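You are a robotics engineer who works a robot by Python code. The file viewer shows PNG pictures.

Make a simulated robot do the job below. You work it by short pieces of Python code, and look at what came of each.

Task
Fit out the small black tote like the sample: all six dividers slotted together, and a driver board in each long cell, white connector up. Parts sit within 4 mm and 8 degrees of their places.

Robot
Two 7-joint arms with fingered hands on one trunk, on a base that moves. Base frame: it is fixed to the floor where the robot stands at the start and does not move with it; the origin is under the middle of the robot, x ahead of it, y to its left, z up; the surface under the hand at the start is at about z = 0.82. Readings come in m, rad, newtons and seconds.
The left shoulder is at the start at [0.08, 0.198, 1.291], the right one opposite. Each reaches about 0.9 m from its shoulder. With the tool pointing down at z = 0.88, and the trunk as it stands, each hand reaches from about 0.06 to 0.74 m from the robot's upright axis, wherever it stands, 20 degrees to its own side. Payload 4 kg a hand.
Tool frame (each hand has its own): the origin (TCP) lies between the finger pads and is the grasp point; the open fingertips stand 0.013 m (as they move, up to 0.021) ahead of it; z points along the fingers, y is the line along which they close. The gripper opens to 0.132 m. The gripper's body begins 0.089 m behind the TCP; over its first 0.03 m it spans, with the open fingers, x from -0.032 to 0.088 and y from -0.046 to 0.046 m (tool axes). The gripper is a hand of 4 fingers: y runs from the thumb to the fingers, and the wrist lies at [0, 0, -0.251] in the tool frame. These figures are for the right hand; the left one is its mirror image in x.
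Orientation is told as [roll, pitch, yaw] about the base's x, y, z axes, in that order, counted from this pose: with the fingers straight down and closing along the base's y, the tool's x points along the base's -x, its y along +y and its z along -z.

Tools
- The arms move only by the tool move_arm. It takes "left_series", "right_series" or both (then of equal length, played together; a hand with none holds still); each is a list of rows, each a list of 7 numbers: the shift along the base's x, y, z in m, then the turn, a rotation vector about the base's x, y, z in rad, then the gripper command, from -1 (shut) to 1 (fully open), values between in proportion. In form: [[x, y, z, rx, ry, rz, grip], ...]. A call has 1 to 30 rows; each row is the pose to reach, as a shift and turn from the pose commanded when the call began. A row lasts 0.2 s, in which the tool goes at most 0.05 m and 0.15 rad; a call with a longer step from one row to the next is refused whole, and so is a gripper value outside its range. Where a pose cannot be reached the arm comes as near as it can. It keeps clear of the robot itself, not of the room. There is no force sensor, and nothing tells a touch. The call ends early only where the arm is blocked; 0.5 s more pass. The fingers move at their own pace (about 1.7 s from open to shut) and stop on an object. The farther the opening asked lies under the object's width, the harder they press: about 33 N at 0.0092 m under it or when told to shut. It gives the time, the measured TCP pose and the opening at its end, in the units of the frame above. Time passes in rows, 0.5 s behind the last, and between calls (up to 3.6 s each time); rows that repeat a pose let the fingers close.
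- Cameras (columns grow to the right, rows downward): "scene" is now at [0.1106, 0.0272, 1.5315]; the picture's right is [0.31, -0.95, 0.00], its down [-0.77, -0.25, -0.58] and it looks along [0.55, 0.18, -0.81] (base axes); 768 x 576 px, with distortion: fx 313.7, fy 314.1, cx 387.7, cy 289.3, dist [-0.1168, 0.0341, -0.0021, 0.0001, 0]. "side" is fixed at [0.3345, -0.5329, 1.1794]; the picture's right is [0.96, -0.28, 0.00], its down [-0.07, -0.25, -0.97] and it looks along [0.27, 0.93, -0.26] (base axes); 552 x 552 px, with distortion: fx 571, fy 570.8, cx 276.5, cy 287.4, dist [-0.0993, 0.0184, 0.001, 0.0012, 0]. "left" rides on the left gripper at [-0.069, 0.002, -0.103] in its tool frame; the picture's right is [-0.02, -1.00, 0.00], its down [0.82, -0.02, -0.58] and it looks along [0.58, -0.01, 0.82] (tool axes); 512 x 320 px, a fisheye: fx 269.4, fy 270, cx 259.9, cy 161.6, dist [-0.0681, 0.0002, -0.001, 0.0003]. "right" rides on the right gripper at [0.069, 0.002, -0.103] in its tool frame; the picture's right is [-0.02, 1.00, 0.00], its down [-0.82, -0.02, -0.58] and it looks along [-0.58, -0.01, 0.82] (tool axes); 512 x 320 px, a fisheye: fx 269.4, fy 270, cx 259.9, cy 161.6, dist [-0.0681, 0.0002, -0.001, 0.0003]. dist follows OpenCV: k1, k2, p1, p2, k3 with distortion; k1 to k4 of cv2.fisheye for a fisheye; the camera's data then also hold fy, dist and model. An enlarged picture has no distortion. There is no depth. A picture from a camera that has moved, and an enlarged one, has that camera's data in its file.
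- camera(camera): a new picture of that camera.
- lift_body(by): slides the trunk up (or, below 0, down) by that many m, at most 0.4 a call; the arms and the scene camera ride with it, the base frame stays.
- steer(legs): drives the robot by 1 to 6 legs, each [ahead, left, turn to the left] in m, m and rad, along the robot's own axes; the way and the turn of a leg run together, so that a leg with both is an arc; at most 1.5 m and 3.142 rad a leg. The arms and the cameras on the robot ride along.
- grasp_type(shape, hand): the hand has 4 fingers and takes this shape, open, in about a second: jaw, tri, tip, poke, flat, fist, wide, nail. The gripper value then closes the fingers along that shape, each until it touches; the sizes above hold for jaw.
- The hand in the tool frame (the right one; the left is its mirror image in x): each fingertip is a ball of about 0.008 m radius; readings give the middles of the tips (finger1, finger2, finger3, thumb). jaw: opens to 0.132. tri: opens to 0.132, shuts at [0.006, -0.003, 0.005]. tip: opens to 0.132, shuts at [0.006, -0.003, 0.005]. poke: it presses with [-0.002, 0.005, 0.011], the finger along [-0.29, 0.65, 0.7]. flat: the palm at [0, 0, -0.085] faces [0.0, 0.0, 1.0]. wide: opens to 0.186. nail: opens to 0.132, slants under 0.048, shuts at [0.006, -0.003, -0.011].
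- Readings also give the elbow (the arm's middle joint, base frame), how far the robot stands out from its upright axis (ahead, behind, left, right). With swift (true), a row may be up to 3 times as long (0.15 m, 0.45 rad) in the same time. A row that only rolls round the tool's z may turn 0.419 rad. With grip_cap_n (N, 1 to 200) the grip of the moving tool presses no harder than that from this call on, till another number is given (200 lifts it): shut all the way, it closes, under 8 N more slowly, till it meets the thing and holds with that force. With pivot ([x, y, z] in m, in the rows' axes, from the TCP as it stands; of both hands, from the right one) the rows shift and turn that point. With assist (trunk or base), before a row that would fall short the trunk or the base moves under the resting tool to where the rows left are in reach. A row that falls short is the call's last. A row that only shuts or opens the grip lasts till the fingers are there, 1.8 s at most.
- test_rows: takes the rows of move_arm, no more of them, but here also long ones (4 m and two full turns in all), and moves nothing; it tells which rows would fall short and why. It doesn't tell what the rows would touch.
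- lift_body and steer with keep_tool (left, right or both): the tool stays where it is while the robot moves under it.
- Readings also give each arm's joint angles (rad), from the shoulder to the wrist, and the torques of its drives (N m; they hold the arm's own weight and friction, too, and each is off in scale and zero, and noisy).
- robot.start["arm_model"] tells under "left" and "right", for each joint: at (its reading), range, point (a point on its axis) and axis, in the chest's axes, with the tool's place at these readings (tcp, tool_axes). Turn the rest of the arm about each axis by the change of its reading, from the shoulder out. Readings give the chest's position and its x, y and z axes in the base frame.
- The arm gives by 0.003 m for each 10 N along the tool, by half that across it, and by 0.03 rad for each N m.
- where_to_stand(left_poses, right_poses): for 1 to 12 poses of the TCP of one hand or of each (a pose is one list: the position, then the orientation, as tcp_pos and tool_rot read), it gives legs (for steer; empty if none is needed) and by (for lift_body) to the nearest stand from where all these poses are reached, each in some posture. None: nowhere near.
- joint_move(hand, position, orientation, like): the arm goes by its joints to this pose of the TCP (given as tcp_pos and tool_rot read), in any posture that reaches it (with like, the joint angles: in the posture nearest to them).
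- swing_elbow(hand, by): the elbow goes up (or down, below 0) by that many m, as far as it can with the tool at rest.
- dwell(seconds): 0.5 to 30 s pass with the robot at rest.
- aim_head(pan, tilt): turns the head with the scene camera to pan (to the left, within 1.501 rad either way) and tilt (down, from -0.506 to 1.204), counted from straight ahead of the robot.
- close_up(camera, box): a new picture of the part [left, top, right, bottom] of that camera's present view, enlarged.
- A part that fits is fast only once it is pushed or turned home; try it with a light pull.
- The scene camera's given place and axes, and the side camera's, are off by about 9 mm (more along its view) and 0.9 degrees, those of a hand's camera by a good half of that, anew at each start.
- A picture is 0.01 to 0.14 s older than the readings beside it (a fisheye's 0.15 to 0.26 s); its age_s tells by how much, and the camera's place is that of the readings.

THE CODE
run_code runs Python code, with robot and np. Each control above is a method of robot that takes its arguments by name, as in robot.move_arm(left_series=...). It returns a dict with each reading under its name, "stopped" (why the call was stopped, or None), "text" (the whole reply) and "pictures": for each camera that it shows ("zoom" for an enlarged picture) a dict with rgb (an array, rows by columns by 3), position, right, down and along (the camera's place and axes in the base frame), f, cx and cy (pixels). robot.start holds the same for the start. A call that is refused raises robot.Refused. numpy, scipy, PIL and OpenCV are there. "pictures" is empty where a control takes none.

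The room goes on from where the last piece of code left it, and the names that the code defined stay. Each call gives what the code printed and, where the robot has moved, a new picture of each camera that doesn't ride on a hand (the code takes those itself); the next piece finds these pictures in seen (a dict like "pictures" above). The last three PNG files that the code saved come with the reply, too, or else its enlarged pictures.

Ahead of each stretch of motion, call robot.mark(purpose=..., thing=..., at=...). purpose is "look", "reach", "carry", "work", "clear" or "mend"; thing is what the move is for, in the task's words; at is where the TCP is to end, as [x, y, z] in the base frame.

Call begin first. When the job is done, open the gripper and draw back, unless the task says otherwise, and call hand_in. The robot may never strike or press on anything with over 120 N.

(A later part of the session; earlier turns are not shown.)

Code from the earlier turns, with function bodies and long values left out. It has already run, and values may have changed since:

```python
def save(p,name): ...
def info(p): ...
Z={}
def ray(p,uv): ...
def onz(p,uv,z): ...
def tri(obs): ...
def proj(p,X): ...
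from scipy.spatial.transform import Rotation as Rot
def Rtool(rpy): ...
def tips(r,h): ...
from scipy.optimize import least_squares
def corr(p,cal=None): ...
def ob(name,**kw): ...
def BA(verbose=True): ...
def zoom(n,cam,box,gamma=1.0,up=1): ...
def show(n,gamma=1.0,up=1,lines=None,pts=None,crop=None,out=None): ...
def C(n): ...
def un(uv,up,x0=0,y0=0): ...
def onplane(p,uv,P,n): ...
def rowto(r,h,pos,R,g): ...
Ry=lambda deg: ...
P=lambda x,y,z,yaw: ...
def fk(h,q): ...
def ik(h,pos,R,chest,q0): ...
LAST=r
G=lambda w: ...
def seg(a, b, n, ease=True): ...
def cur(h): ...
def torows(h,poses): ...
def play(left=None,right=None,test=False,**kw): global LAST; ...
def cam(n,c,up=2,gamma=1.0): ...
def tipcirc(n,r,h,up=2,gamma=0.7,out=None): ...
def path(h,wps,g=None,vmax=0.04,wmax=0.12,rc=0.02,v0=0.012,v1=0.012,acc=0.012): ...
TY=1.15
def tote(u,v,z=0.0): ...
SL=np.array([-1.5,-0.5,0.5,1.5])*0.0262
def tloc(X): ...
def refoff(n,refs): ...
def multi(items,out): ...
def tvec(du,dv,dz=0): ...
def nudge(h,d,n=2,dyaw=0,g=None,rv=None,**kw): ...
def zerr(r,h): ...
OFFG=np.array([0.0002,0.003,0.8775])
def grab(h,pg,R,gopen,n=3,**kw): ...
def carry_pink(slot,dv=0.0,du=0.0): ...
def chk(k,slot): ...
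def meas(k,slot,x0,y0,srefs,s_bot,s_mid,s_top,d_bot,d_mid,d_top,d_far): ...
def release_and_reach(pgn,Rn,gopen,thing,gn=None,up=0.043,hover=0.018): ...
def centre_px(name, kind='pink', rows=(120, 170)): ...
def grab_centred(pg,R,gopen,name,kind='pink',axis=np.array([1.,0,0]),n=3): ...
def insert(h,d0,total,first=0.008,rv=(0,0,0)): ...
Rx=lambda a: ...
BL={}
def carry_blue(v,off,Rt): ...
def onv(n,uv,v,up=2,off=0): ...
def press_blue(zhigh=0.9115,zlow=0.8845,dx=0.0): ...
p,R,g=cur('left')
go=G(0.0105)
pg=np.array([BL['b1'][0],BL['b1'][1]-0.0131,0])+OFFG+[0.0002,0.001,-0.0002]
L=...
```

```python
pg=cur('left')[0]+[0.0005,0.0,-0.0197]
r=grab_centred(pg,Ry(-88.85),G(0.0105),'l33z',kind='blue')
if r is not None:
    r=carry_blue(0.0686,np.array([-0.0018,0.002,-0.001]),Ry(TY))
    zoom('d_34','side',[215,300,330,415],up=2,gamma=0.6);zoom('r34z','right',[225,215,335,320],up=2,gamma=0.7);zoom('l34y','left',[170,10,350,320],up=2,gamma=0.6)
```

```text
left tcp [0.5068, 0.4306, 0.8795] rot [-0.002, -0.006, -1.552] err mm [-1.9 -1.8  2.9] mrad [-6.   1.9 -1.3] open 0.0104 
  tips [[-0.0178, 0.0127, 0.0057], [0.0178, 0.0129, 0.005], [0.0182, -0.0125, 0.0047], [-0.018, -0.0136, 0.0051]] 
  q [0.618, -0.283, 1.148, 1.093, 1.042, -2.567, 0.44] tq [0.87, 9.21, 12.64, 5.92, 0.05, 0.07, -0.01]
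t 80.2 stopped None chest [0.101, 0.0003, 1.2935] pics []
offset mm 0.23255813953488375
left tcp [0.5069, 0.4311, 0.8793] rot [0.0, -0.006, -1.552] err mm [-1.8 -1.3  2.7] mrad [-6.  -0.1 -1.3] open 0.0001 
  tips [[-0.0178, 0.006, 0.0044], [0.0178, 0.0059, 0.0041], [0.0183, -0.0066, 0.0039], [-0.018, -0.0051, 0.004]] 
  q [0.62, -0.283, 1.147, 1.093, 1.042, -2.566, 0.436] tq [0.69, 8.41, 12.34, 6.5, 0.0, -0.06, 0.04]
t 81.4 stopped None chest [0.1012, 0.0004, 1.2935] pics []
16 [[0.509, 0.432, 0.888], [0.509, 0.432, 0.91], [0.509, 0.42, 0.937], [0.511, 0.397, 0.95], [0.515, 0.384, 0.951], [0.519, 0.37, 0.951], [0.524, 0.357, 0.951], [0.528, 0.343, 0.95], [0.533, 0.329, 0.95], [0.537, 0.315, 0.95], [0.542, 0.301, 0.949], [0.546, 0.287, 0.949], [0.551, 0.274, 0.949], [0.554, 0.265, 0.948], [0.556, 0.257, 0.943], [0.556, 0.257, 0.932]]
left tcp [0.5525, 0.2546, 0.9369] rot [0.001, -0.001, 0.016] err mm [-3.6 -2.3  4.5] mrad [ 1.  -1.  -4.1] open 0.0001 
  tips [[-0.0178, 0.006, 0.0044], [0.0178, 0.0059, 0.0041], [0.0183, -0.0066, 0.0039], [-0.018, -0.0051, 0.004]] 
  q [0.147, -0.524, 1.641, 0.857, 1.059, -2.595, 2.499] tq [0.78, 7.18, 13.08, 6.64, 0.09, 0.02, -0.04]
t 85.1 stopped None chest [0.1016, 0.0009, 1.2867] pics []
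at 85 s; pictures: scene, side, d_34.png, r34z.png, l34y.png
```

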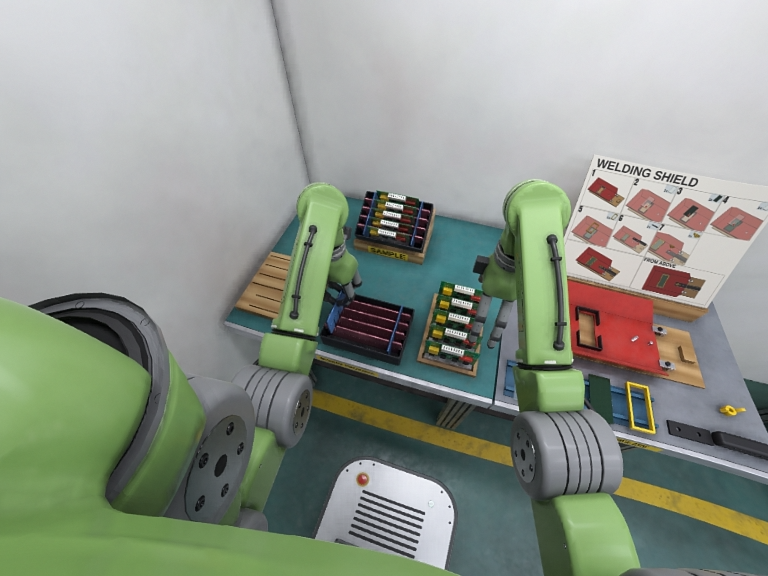

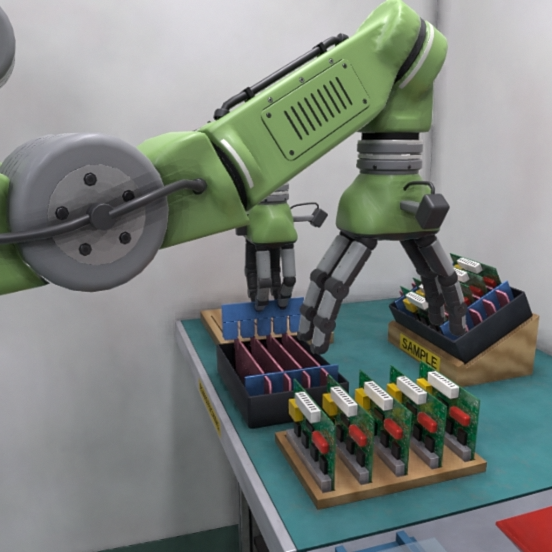

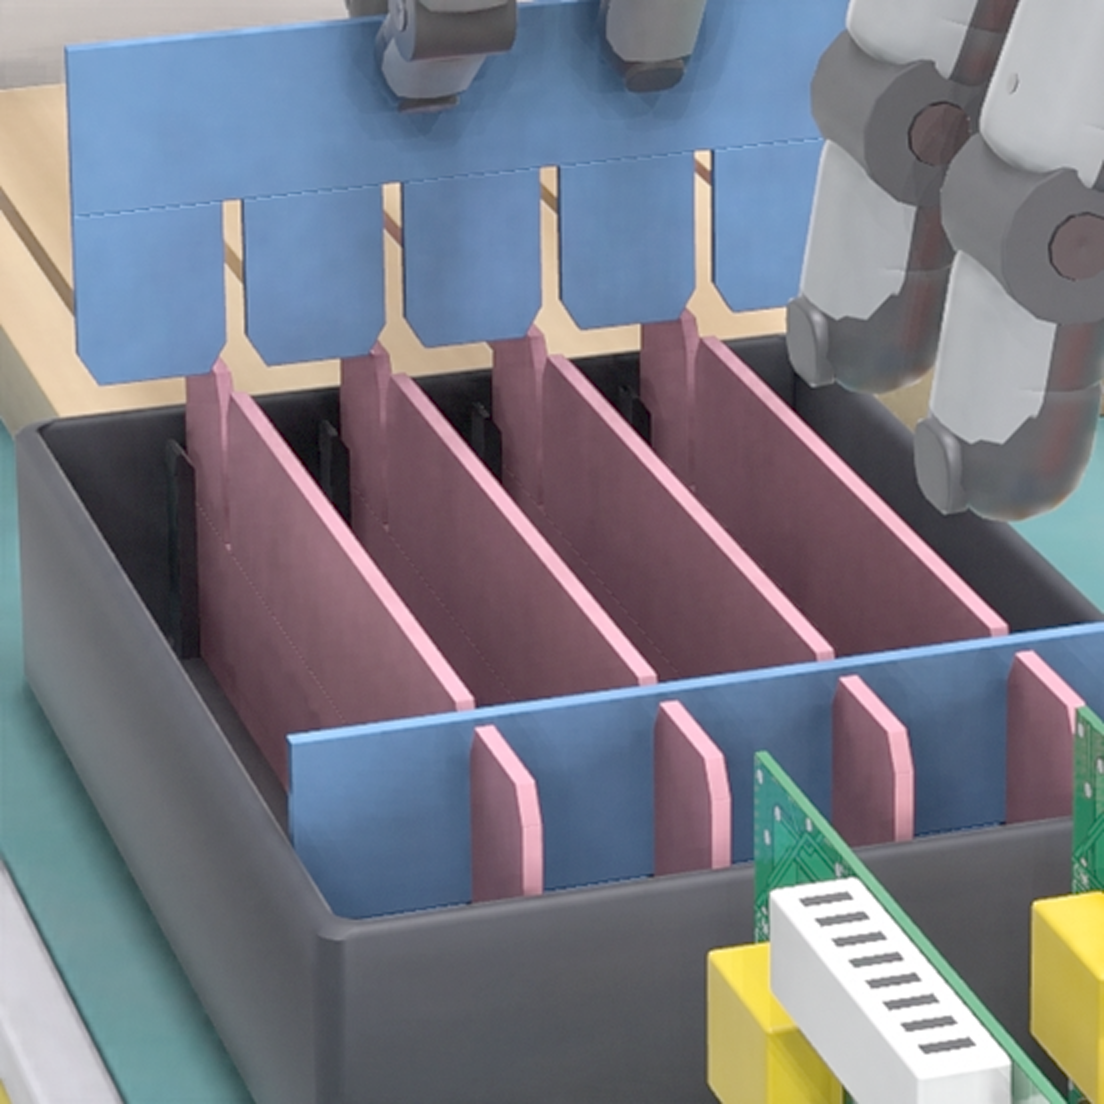

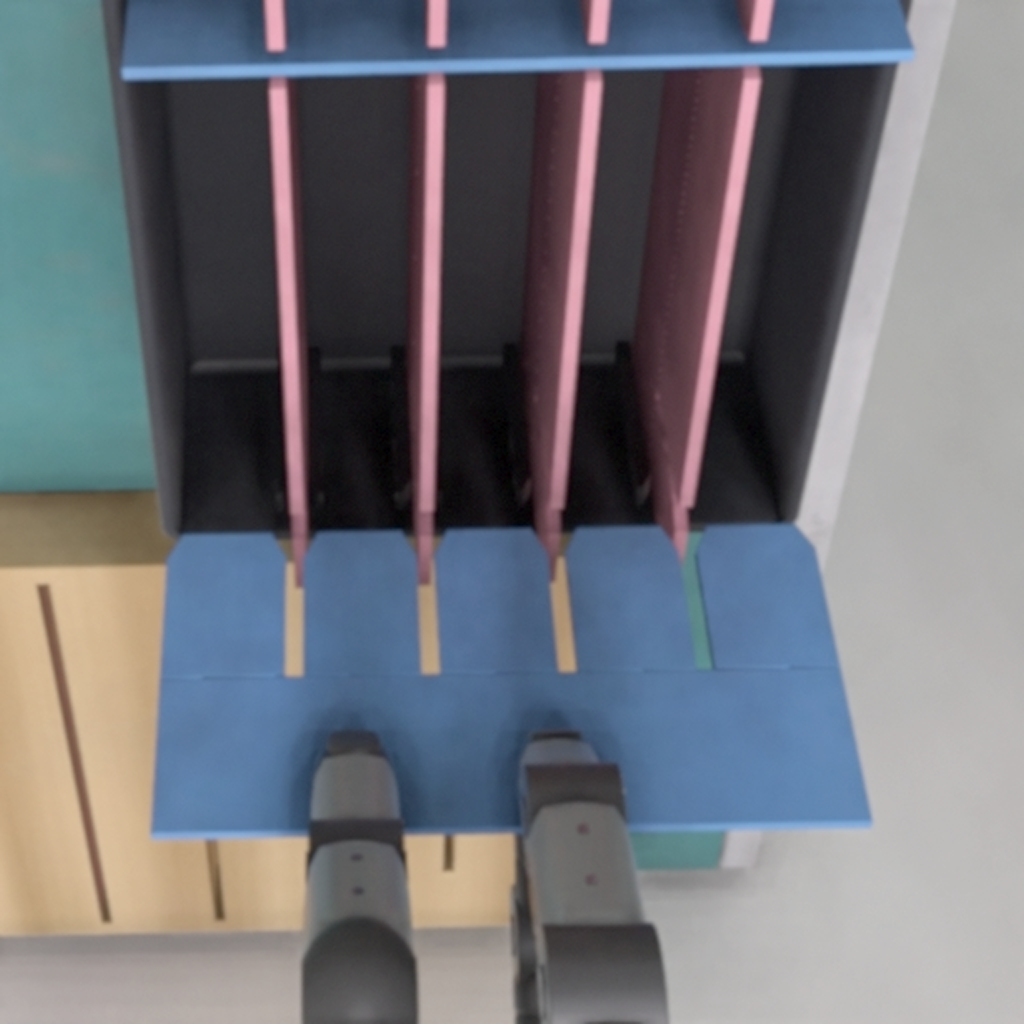

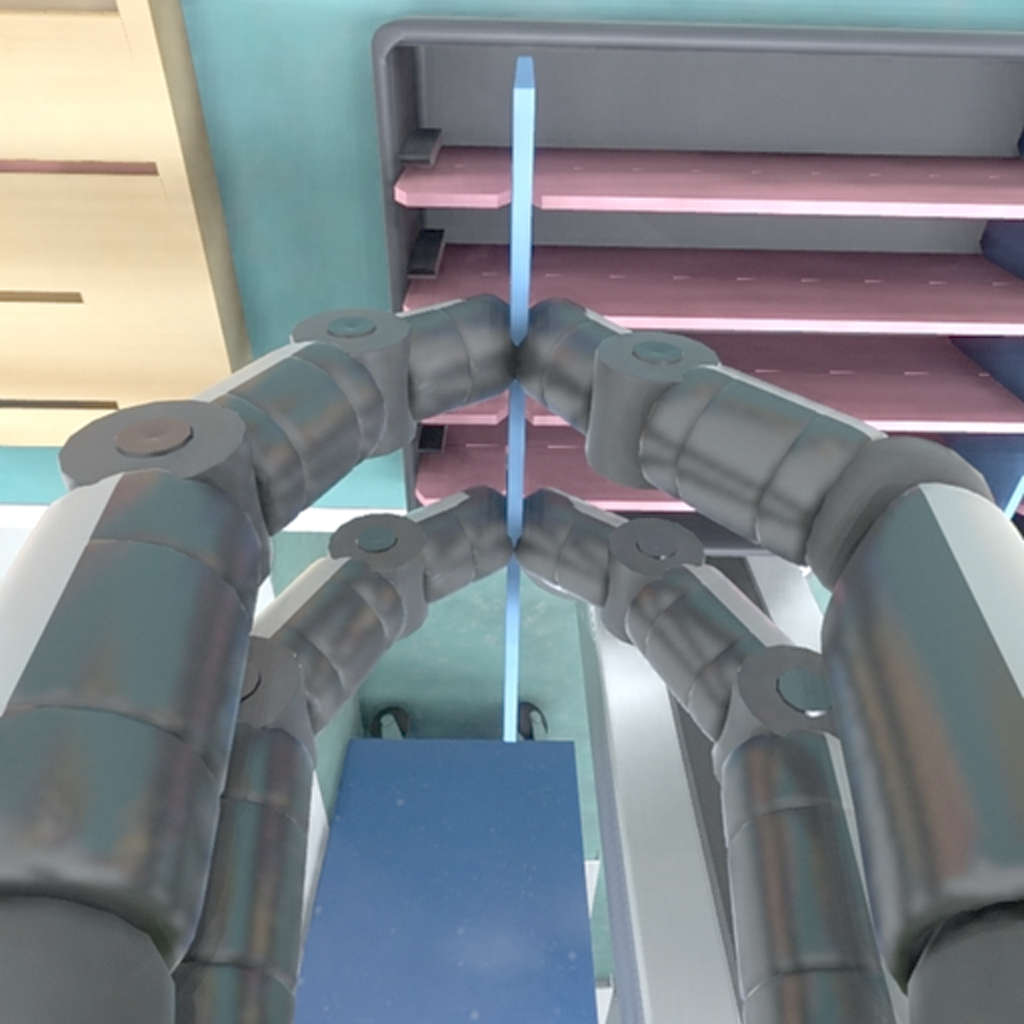

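```python
ok=lambda r:zerr(r,'left')<0.0055 and r['left_joint torques'][2]>11
p,R,g=cur('left');d=tvec(-0.0012,0)
r=play([(p+d+[0,0,-0.004],R,g),(p+d+[0,0,-0.011],R,g),(p+d+[0,0,-0.018],R,g)])
if ok(r): r=nudge('left',tvec(0,0,-0.0245),n=4)
zoom('d_35','side',[215,300,330,415],up=2,gamma=0.6)
if ok(r):
    p,R,g=cur('left');robot.mark(purpose='clear',thing='blue divider',at=[float(v) for v in p+[0,0,0.02]])
    r=play([(p,R,G(0.009))])
    zoom('d_36','side',[215,300,330,415],up=2,gamma=0.6)
```

```text
left tcp [0.5541, 0.2557, 0.9172] rot [0.002, -0.001, 0.014] err mm [-0.8 -1.2  2.8] mrad [ 2.  -1.  -6.1] open 0.0001 
  tips [[-0.0178, 0.006, 0.0044], [0.0178, 0.0059, 0.0041], [0.0183, -0.0066, 0.0039], [-0.018, -0.0051, 0.004]] 
  q [0.152, -0.522, 1.576, 0.895, 1.014, -2.541, 2.45] tq [0.17, 7.15, 13.23, 5.91, 0.05, 0.07, -0.03]
t 86.1 stopped None chest [0.1016, 0.0008, 1.2867] pics []
left tcp [0.5534, 0.2546, 0.893] rot [0.002, -0.001, 0.014] err mm [-1.5 -2.3  3.1] mrad [ 2.  -1.  -6.1] open 0.0002 
  tips [[-0.0178, 0.006, 0.0044], [0.0178, 0.0059, 0.0041], [0.0183, -0.0066, 0.0039], [-0.018, -0.0051, 0.004]] 
  q [0.148, -0.513, 1.489, 0.935, 0.951, -2.457, 2.389] tq [0.37, 7.1, 12.94, 6.04, 0.07, -0.01, 0.05]
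t 87.3 stopped None chest [0.1017, 0.0008, 1.2866] pics []
left tcp [0.5531, 0.2545, 0.8932] rot [0.002, -0.001, 0.014] err mm [-1.8 -2.4  3.3] mrad [ 2.  -1.  -6.1] open 0.0084 
  tips [[-0.0184, 0.0098, 0.0033], [0.0173, 0.0099, 0.0037], [0.0184, -0.0095, 0.0047], [-0.0171, -0.0089, 0.004]] 
  q [0.148, -0.513, 1.489, 0.935, 0.951, -2.459, 2.389] tq [0.17, 7.28, 12.99, 5.96, 0.07, 0.04, 0.04]
t 88.6 stopped None chest [0.1014, 0.0008, 1.2866] pics []
at 89 s; pictures: scene, side, d_35.png, d_36.png
```

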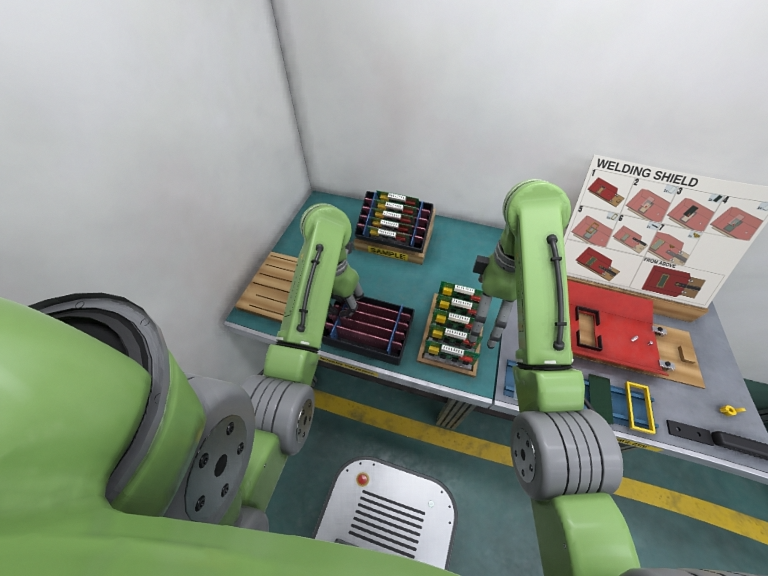

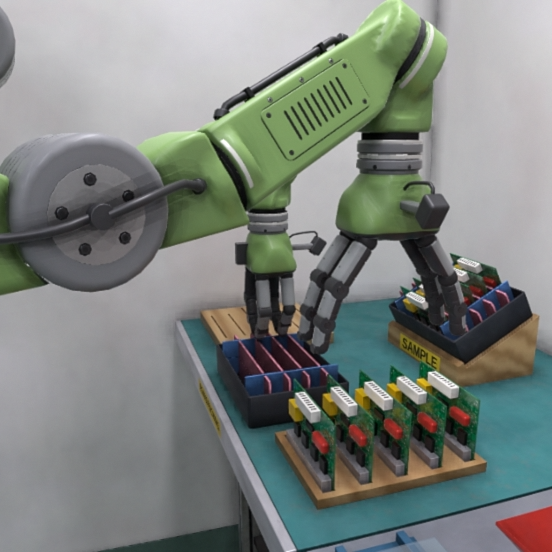

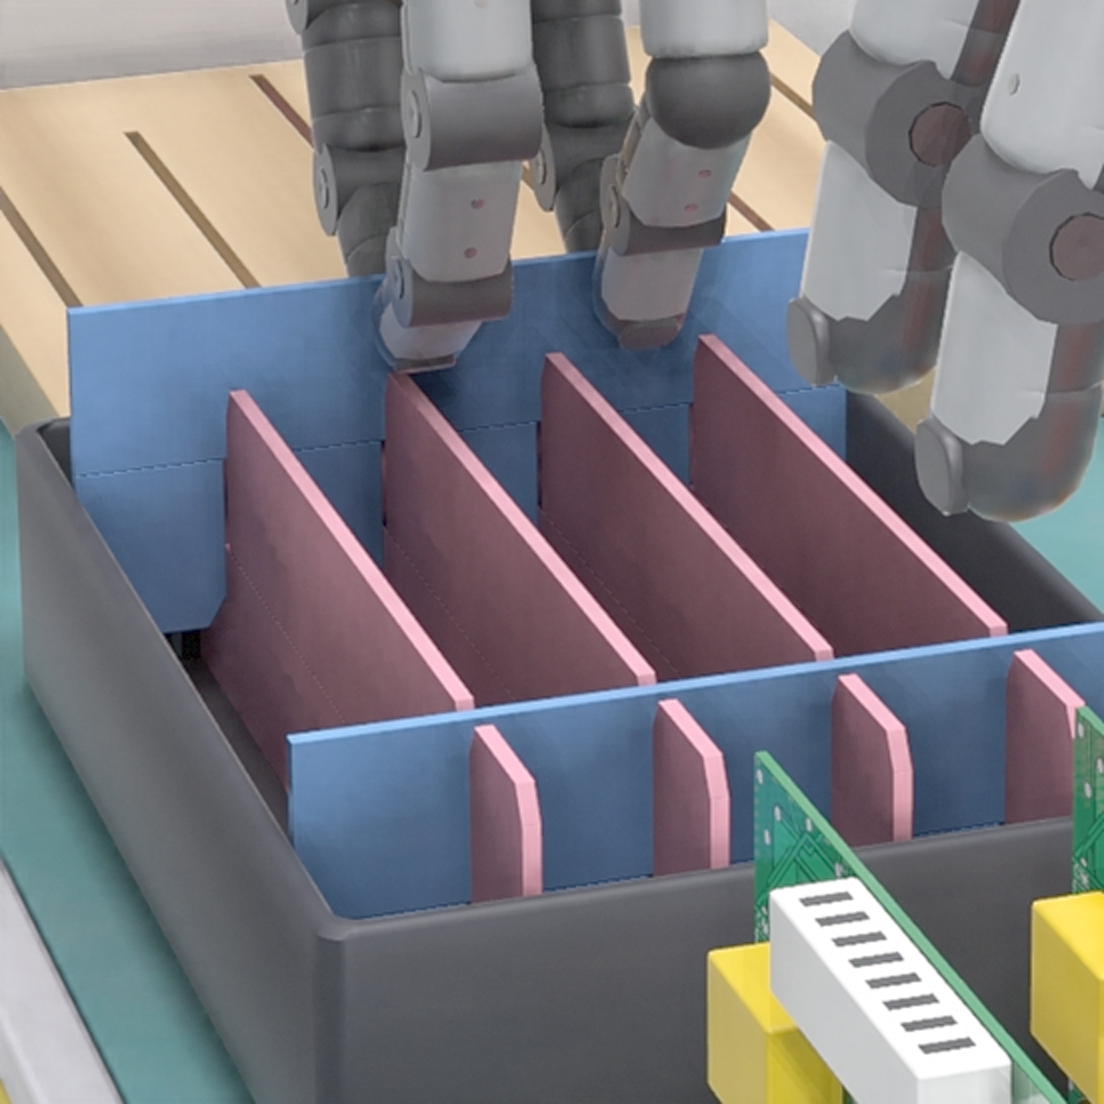

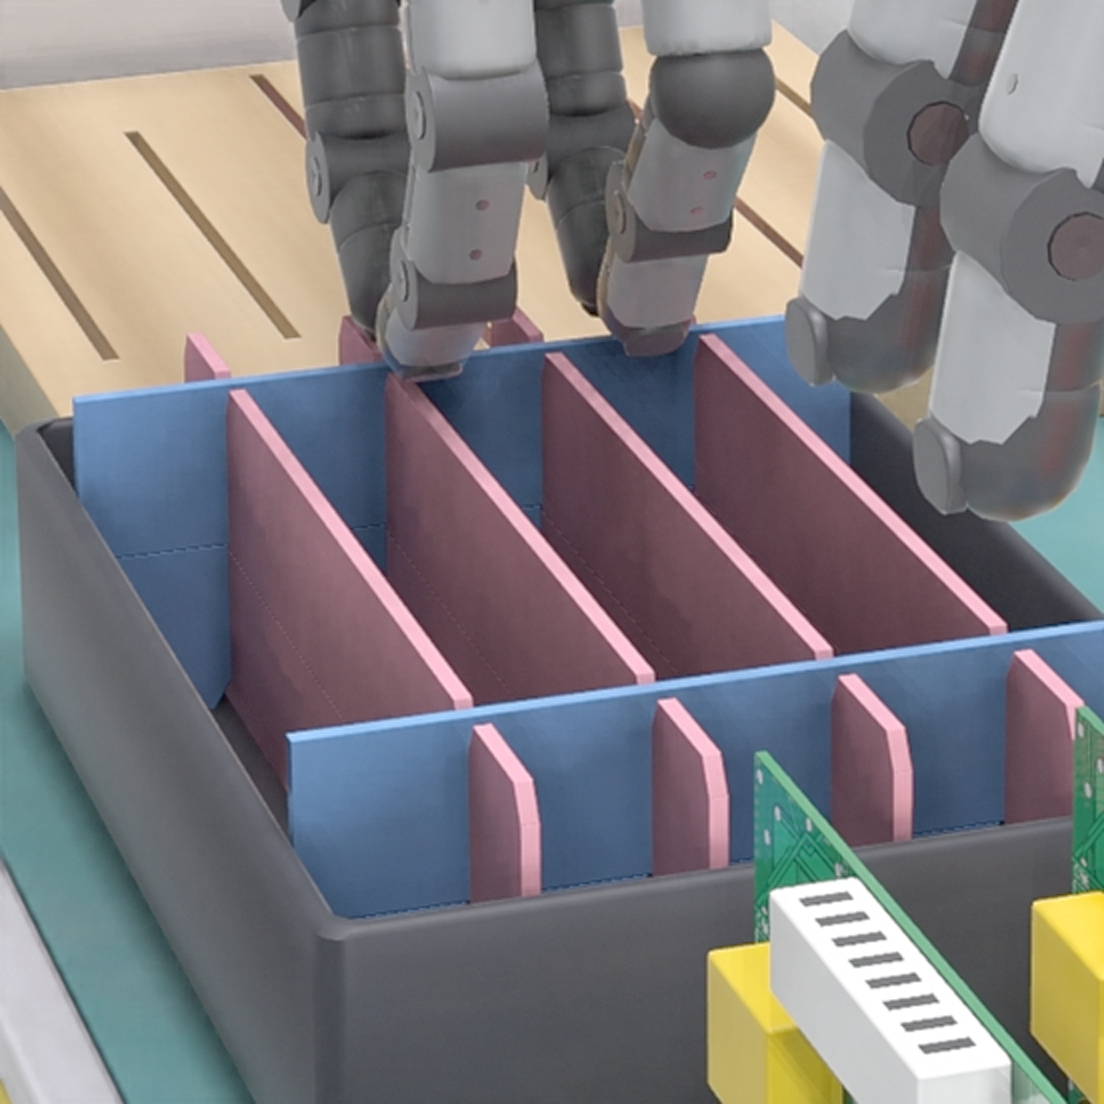

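```python
print('blue left top',onv('d_36',(76,403),0.0672),'pink',onv('d_36',(238,391),0.0637))
zoom('s_sm2','scene',[345,182,445,257],gamma=0.8,up=2)
show('d_sample',up=2,gamma=0.8,out='a');show('d_sm',up=2,gamma=0.8,out='b')
```

```text
blue left top [-0.0649  0.0672  0.8781] pink [-0.0395  0.0637  0.8783]
at 89 s; pictures: s_sm2.png, a.png, b.png
```

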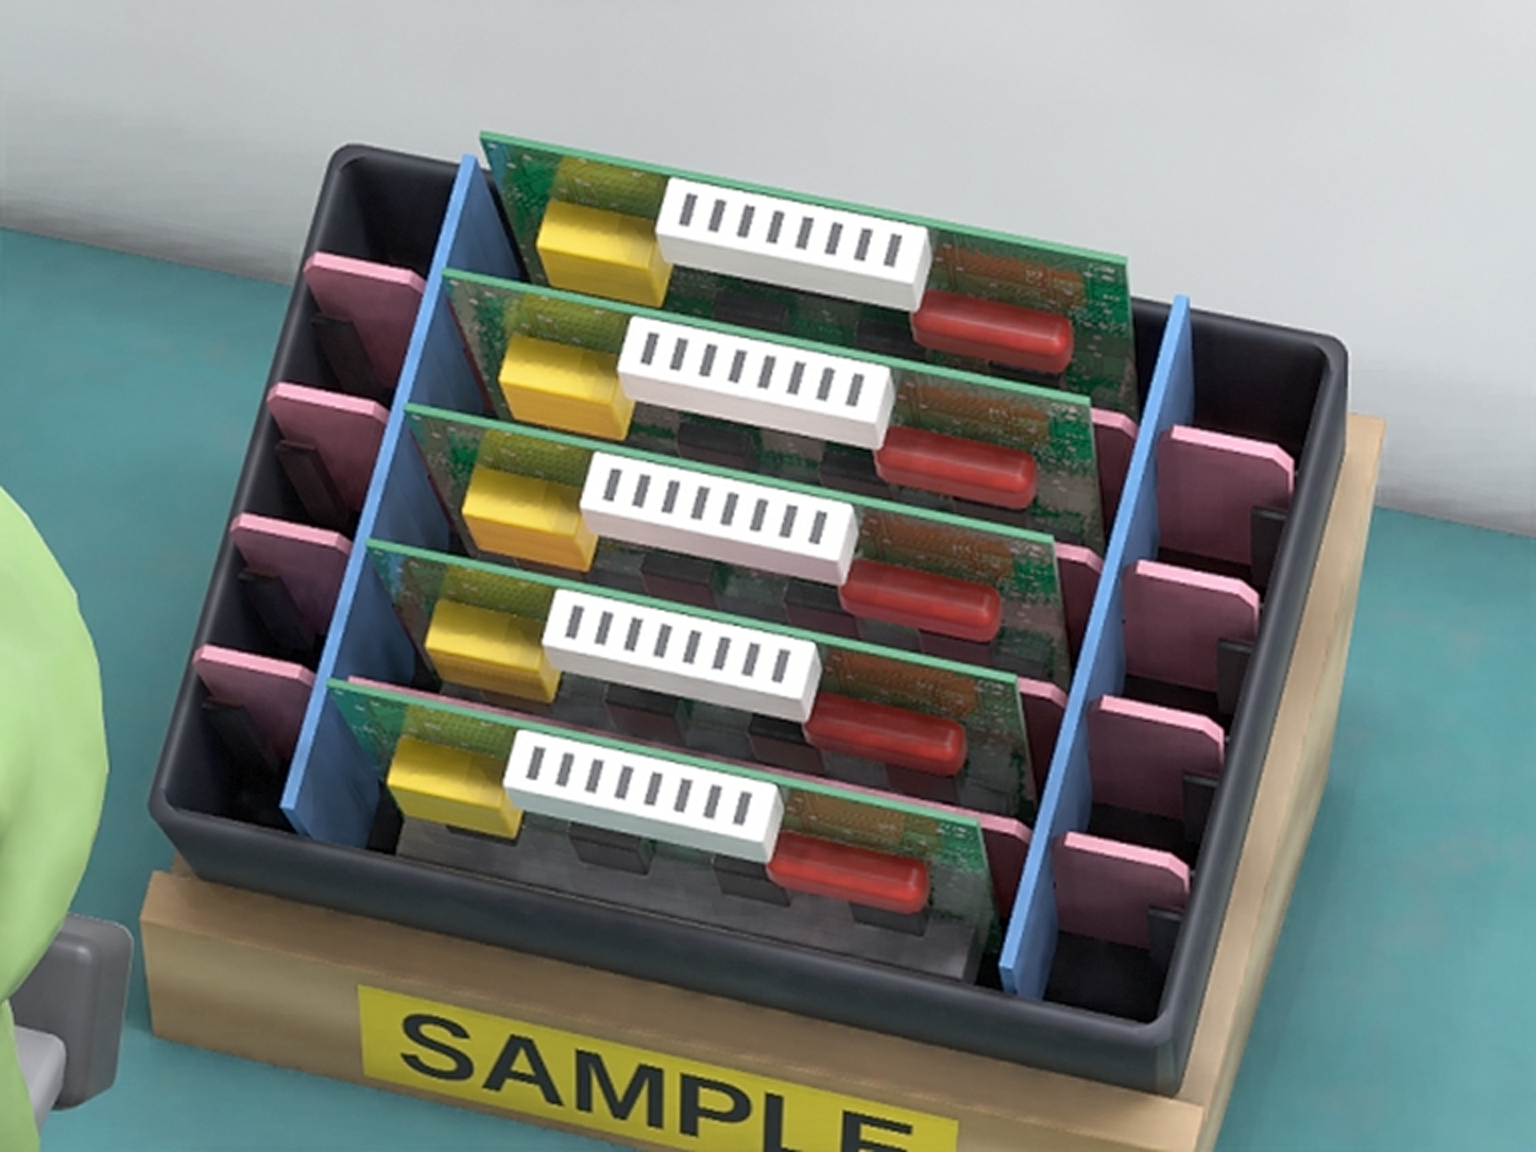

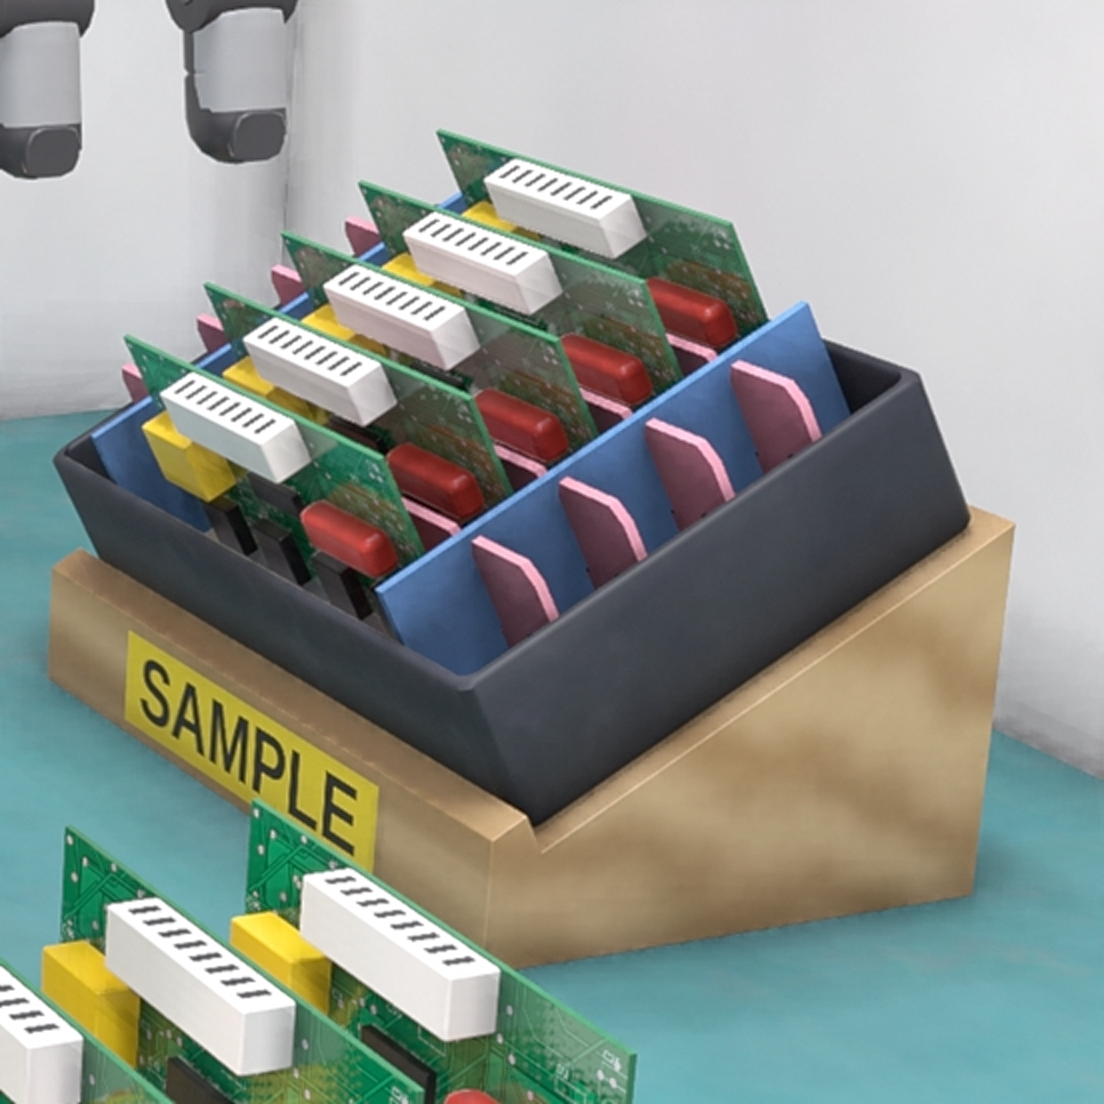

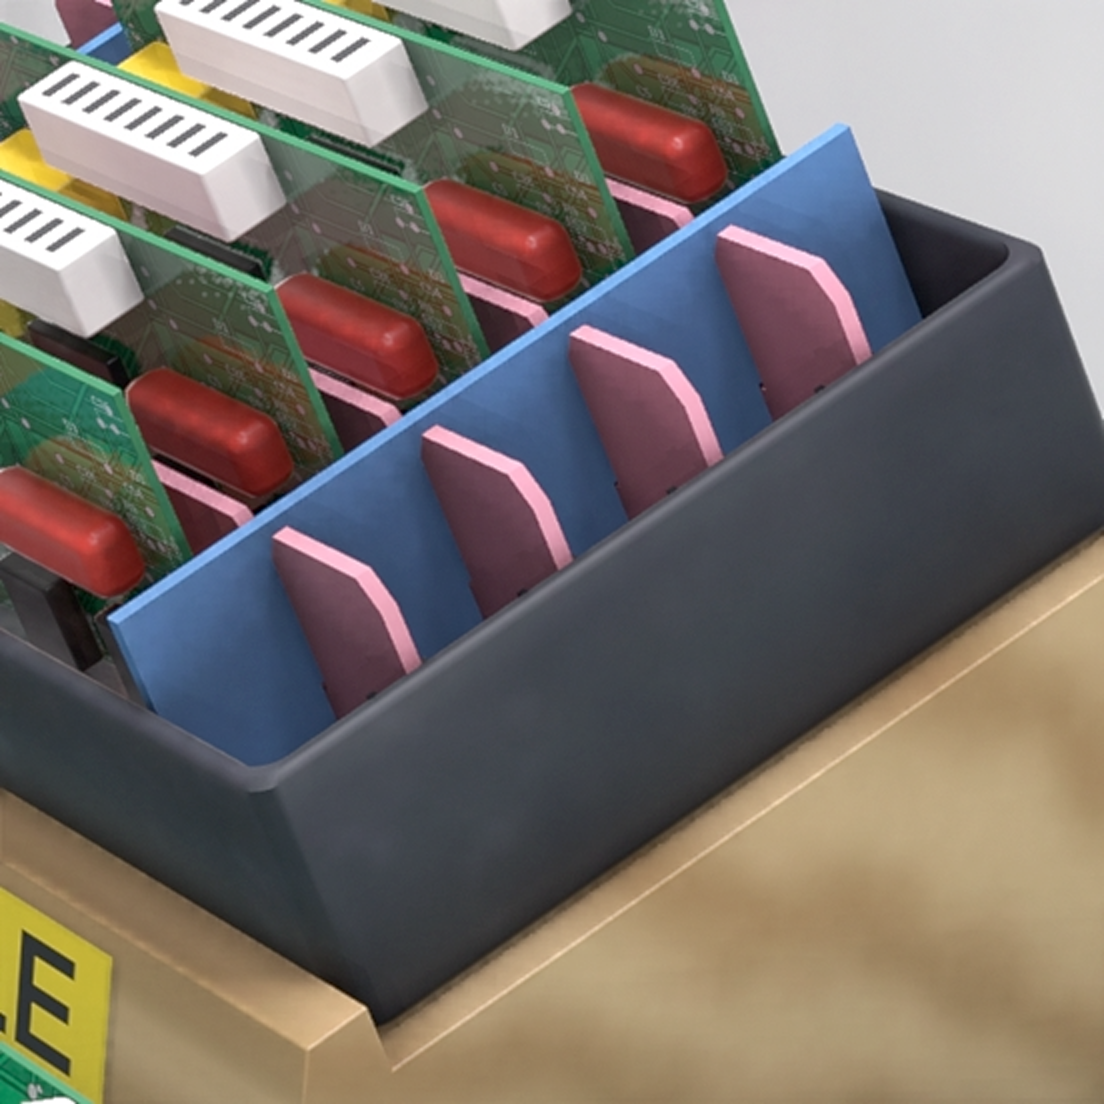

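```python
CELL=np.array([-2,-1,0,1,2])*0.0262
fixed=[((-0.0649,-0.0686,0),'s_sm2',(1009,966)),((-0.0649,-0.0686,0),'d_sm',(115,621)),((0.0649,-0.0686,0),'s_sm2',(1183,298)),((0.0649,-0.0686,0),'d_sm',(843,126)),((-0.0649,0.0686,0),'s_sm2',(288,806)),((-0.0649,0.0686,0),'d_sample',(94,435)),((0.0649,0.0686,0),'s_sm2',(470,157))]
for i in range(4):
    fixed+=[((SL[i],-0.0735,0),'s_sm2',[(1071,839),(1106,703),(1141,567),(1176,431)][i]),((SL[i],-0.0735,0),'d_sm',[(281,532),(430,431),(578,331),(725,231)][i]),((SL[i],0.0925,0),'s_sm2',[(204,652),(242,520),(279,389),(317,259)][i])]
bd=[]
for i in range(5):
    bd+=[(i,1,'s_sm2',[(328,682),(367,544),(405,407),(443,271),(481,135)][i]),(i,-1,'s_sm2',[(979,821),(1016,679),(1053,539),(1090,399),(1126,260)][i]),(i,1,'d_sample',[(127,337),(207,284),(285,233),(362,182),(439,130)][i])]
    bd+=[(i,-1,'d_sm',[(119,392),(269,289),(419,188),(568,90)][i])] if i<4 else [(i,-1,'d_sample',(731,221))]
def f(x):
    Rm=Rot.from_rotvec(x[3:6]).as_matrix();r=[]
    for P_,n,uv in fixed+[((CELL[i]+x[6],x[7]+s*x[9],x[8]),n,uv) for i,s,n,uv in bd]:
        r+=list(proj(C(n),x[:3]+Rm@np.array(P_)*x[12])[0]+(x[10:12] if n=='s_sm2' else 0)-un(uv,2))
    return np.array(r+list(x[10:12]*0.05))
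s=least_squares(f,[0.85,0.22,0.92,0,-0.45,0,0,0,0.025,0.06,0,0,1],x_scale=0.001);print(s.x,np.abs(s.fun).max(),np.sqrt(np.mean(s.fun**2)))
zoom('s_bd','scene',[405,278,505,383],gamma=0.8,up=2)
zoom('r_bd','right',[255,35,355,200],gamma=0.8,up=2)
```

```text
[ 0.8446  0.2205  0.934   0.0027 -0.4938  0.0206  0.0057  0.      0.0251  0.0603  4.418   4.3738  1.0031] 1.7080766342645433 0.6366580567626465
at 89 s; pictures: s_bd.png, r_bd.png
```

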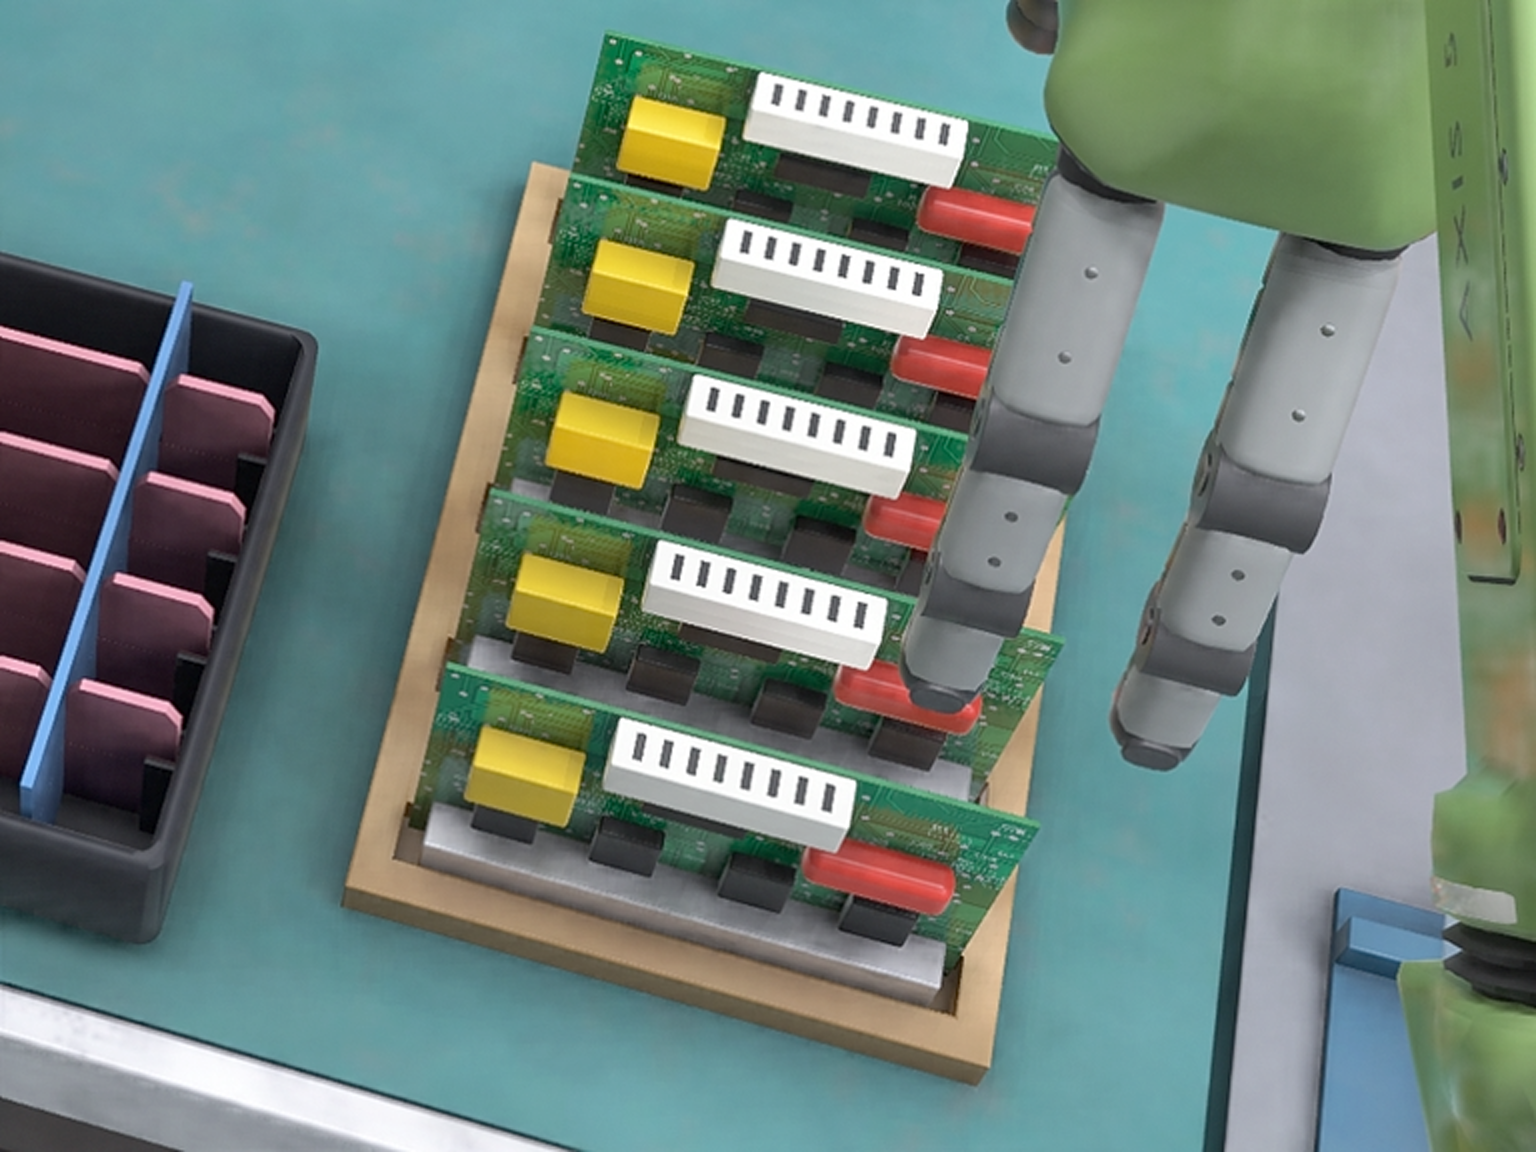

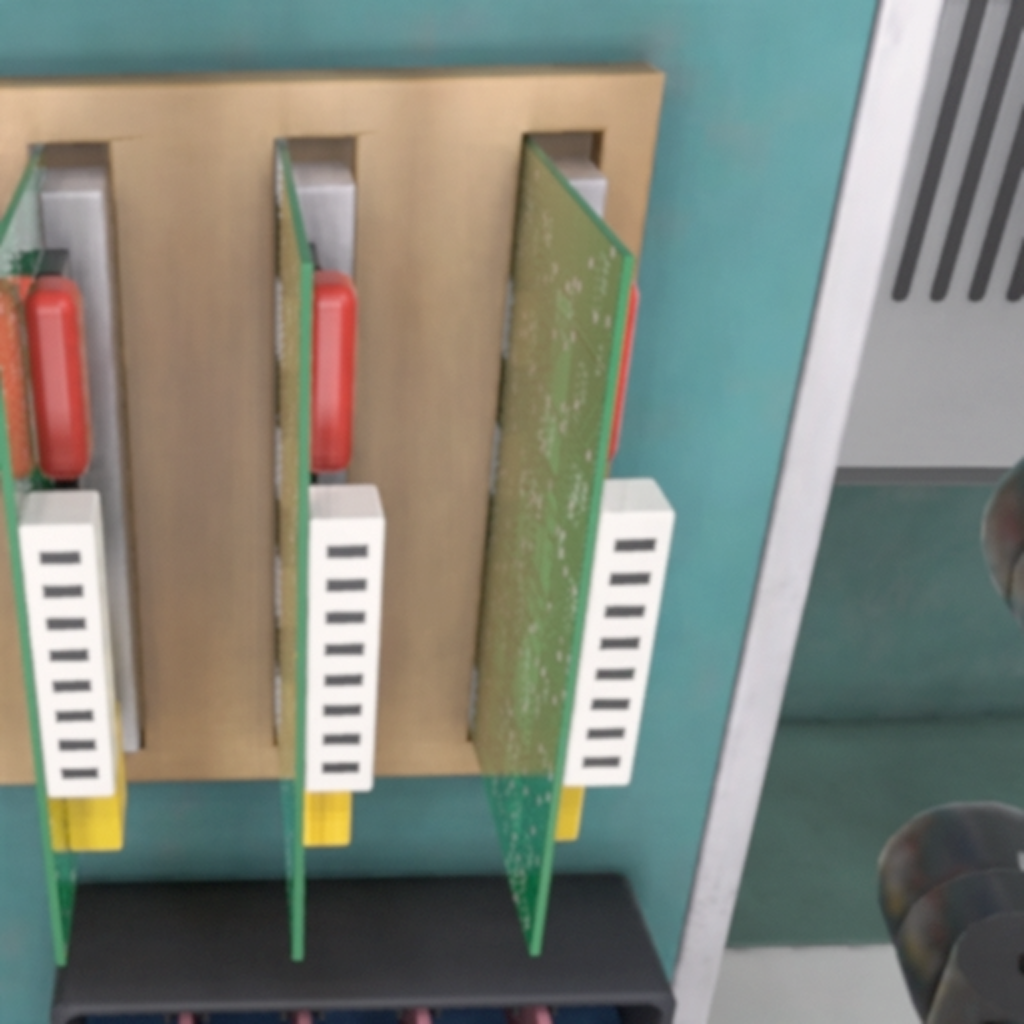

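```python
so=np.array([-2.2,0.2])*Z['s_bd']['f']/1878
for uv in [(447,663),(1039,822),(490,489),(1064,638),(531,328),(569,176),(606,33)]: print(onz(C('s_bd'),un(uv,2)-so,0.9035))
RY=1.4
BRD=[np.array([0.5252+0.0422*i,-0.0212+0.0422*i*np.sin(np.radians(RY)),0]) for i in range(5)]
W=[]
for i in [0,4]:
    a=BRD[i]+[-0.018,0,0];b=tote(CELL[4-i]+0.0057-0.018,0)
    W+=[(a+[0,0,0.93],Ry(1.4),1),(a+[0,0,0.9],Ry(1.4),1),(a+[0,0,0.985],Ry(1.4),1),(b+[0,0,0.985],Ry(1.2),1),(b+[0,0,0.9],Ry(1.2),1)]
play(right=W,test=True)
for dz in [0,0.04]:
    q=np.array(LAST['right_joint angles'])
    for p,R,g in W:
        q,e,el=ik('right',p,R,np.array([0.101,0.001,1.287+dz]),q);print(dz,p,q.round(2),round(e,4),el)
```

```text
[0.5238 0.0389 0.9035]
[ 0.5266 -0.0818  0.9035]
[0.5661 0.04   0.9035]
[ 0.569  -0.0809  0.9035]
[0.6081 0.0408 0.9035]
[0.6503 0.0417 0.9035]
[0.6925 0.0424 0.9035]
right hand would fall short: row 3, 4, 5, 9, 10 (row 3: joint 3, 6 at its end (1 is at the shoulder); short by 0.019 m and 0.0 rad; no clear posture reaches the last pose from here; it does with the base 0.071 m ahead and 0.071 to the left; it does with the tool turned by [0.175, 0.192, 0.0] rad about the base axes; with assist the robot looks for a place from which the rows are in reach)
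right fingertips at the last pose, as now bent (base frame): [[0.46, 0.258, 0.896], [0.496, 0.259, 0.896], [0.5, 0.111, 0.895], [0.464, 0.11, 0.895]]
0 [ 0.5072 -0.0212  0.93  ] [-0.49 -0.56  1.66  0.85  1.03 -2.55 -0.08] 0.0 [ 0.2461 -0.1615  1.1009]
0 [ 0.5072 -0.0212  0.9   ] [-0.49 -0.54  1.55  0.9   0.96 -2.46 -0.15] 0.0 [ 0.2433 -0.163   1.0838]
0 [ 0.5072 -0.0212  0.985 ] [-0.49 -0.54  1.66  1.01  1.3  -2.86  0.19] 0.0745 [ 0.2485 -0.1602  1.1021]
0 [0.5863 0.1869 0.985 ] [-0.76  0.59  0.82  0.55  1.03 -2.55  0.19] 0.0 [ 0.3706 -0.0165  1.156 ]
0 [0.5863 0.1869 0.9   ] [-0.76  0.55  0.62  0.65  0.83 -2.29 -0.  ] 0.0 [ 0.3647 -0.0221  1.1121]
0 [ 0.676  -0.0171  0.93  ] [-0.35  0.39  0.81  0.74  1.01 -2.53 -0.24] 0.0 [ 0.3966 -0.1186  1.1041]
0 [ 0.676  -0.0171  0.9   ] [-0.35  0.38  0.72  0.78  0.93 -2.43 -0.32] 0.0 [ 0.3934 -0.1198  1.0889]
0 [ 0.676  -0.0171  0.985 ] [-0.35  0.4   1.02  0.57  1.1  -2.65 -0.14] 0.0 [ 0.4007 -0.1171  1.1441]
0 [0.4815 0.1848 0.985 ] [-0.9   0.15  1.36  0.47  1.09 -2.62  0.39] 0.0 [ 0.299  -0.0455  1.1469]
0 [0.4815 0.1848 0.9   ] [-0.9   0.09  1.13  0.63  0.89 -2.37  0.2 ] 0.0 [ 0.2937 -0.0522  1.0977]
0.04 [ 0.5072 -0.0212  0.93  ] [-0.49 -0.59  1.65  0.78  0.86 -2.32 -0.25] 0.0 [ 0.2396 -0.165   1.1363]
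0.04 [ 0.5072 -0.0212  0.9   ] [-0.49 -0.58  1.56  0.8   0.8  -2.23 -0.31] 0.0 [ 0.2378 -0.1659  1.1227]
0.04 [ 0.5072 -0.0212  0.985 ] [-0.49 -0.54  1.66  0.87  1.12 -2.66  0.01] 0.0 [ 0.2496 -0.1596  1.1426]
0.04 [0.5863 0.1869 0.985 ] [-0.76  0.54  0.85  0.46  0.87 -2.34  0.03] 0.0 [ 0.3656 -0.0212  1.1881]
0.04 [0.5863 0.1869 0.9   ] [-0.76  0.53  0.64  0.51  0.71 -2.08 -0.13] 0.0 [ 0.3628 -0.0238  1.1513]
0.04 [ 0.676  -0.0171  0.93  ] [-0.35  0.34  0.83  0.65  0.85 -2.31 -0.4 ] 0.0 [ 0.3901 -0.121   1.1387]
0.04 [ 0.676  -0.0171  0.9   ] [-0.35  0.35  0.75  0.66  0.78 -2.21 -0.46] 0.0 [ 0.3883 -0.1217  1.1264]
0.04 [ 0.676  -0.0171  0.985 ] [-0.35  0.35  1.01  0.54  0.95 -2.45 -0.3 ] 0.0 [ 0.394  -0.1196  1.1707]
0.04 [0.4815 0.1848 0.985 ] [-0.9   0.1   1.31  0.49  0.95 -2.45  0.26] 0.0 [ 0.2952 -0.0502  1.1701]
0.04 [0.4815 0.1848 0.9   ] [-0.9   0.08  1.1   0.58  0.78 -2.2   0.08] 0.0 [ 0.2912 -0.0553  1.1289]
at 89 s; pictures: scene, side
```

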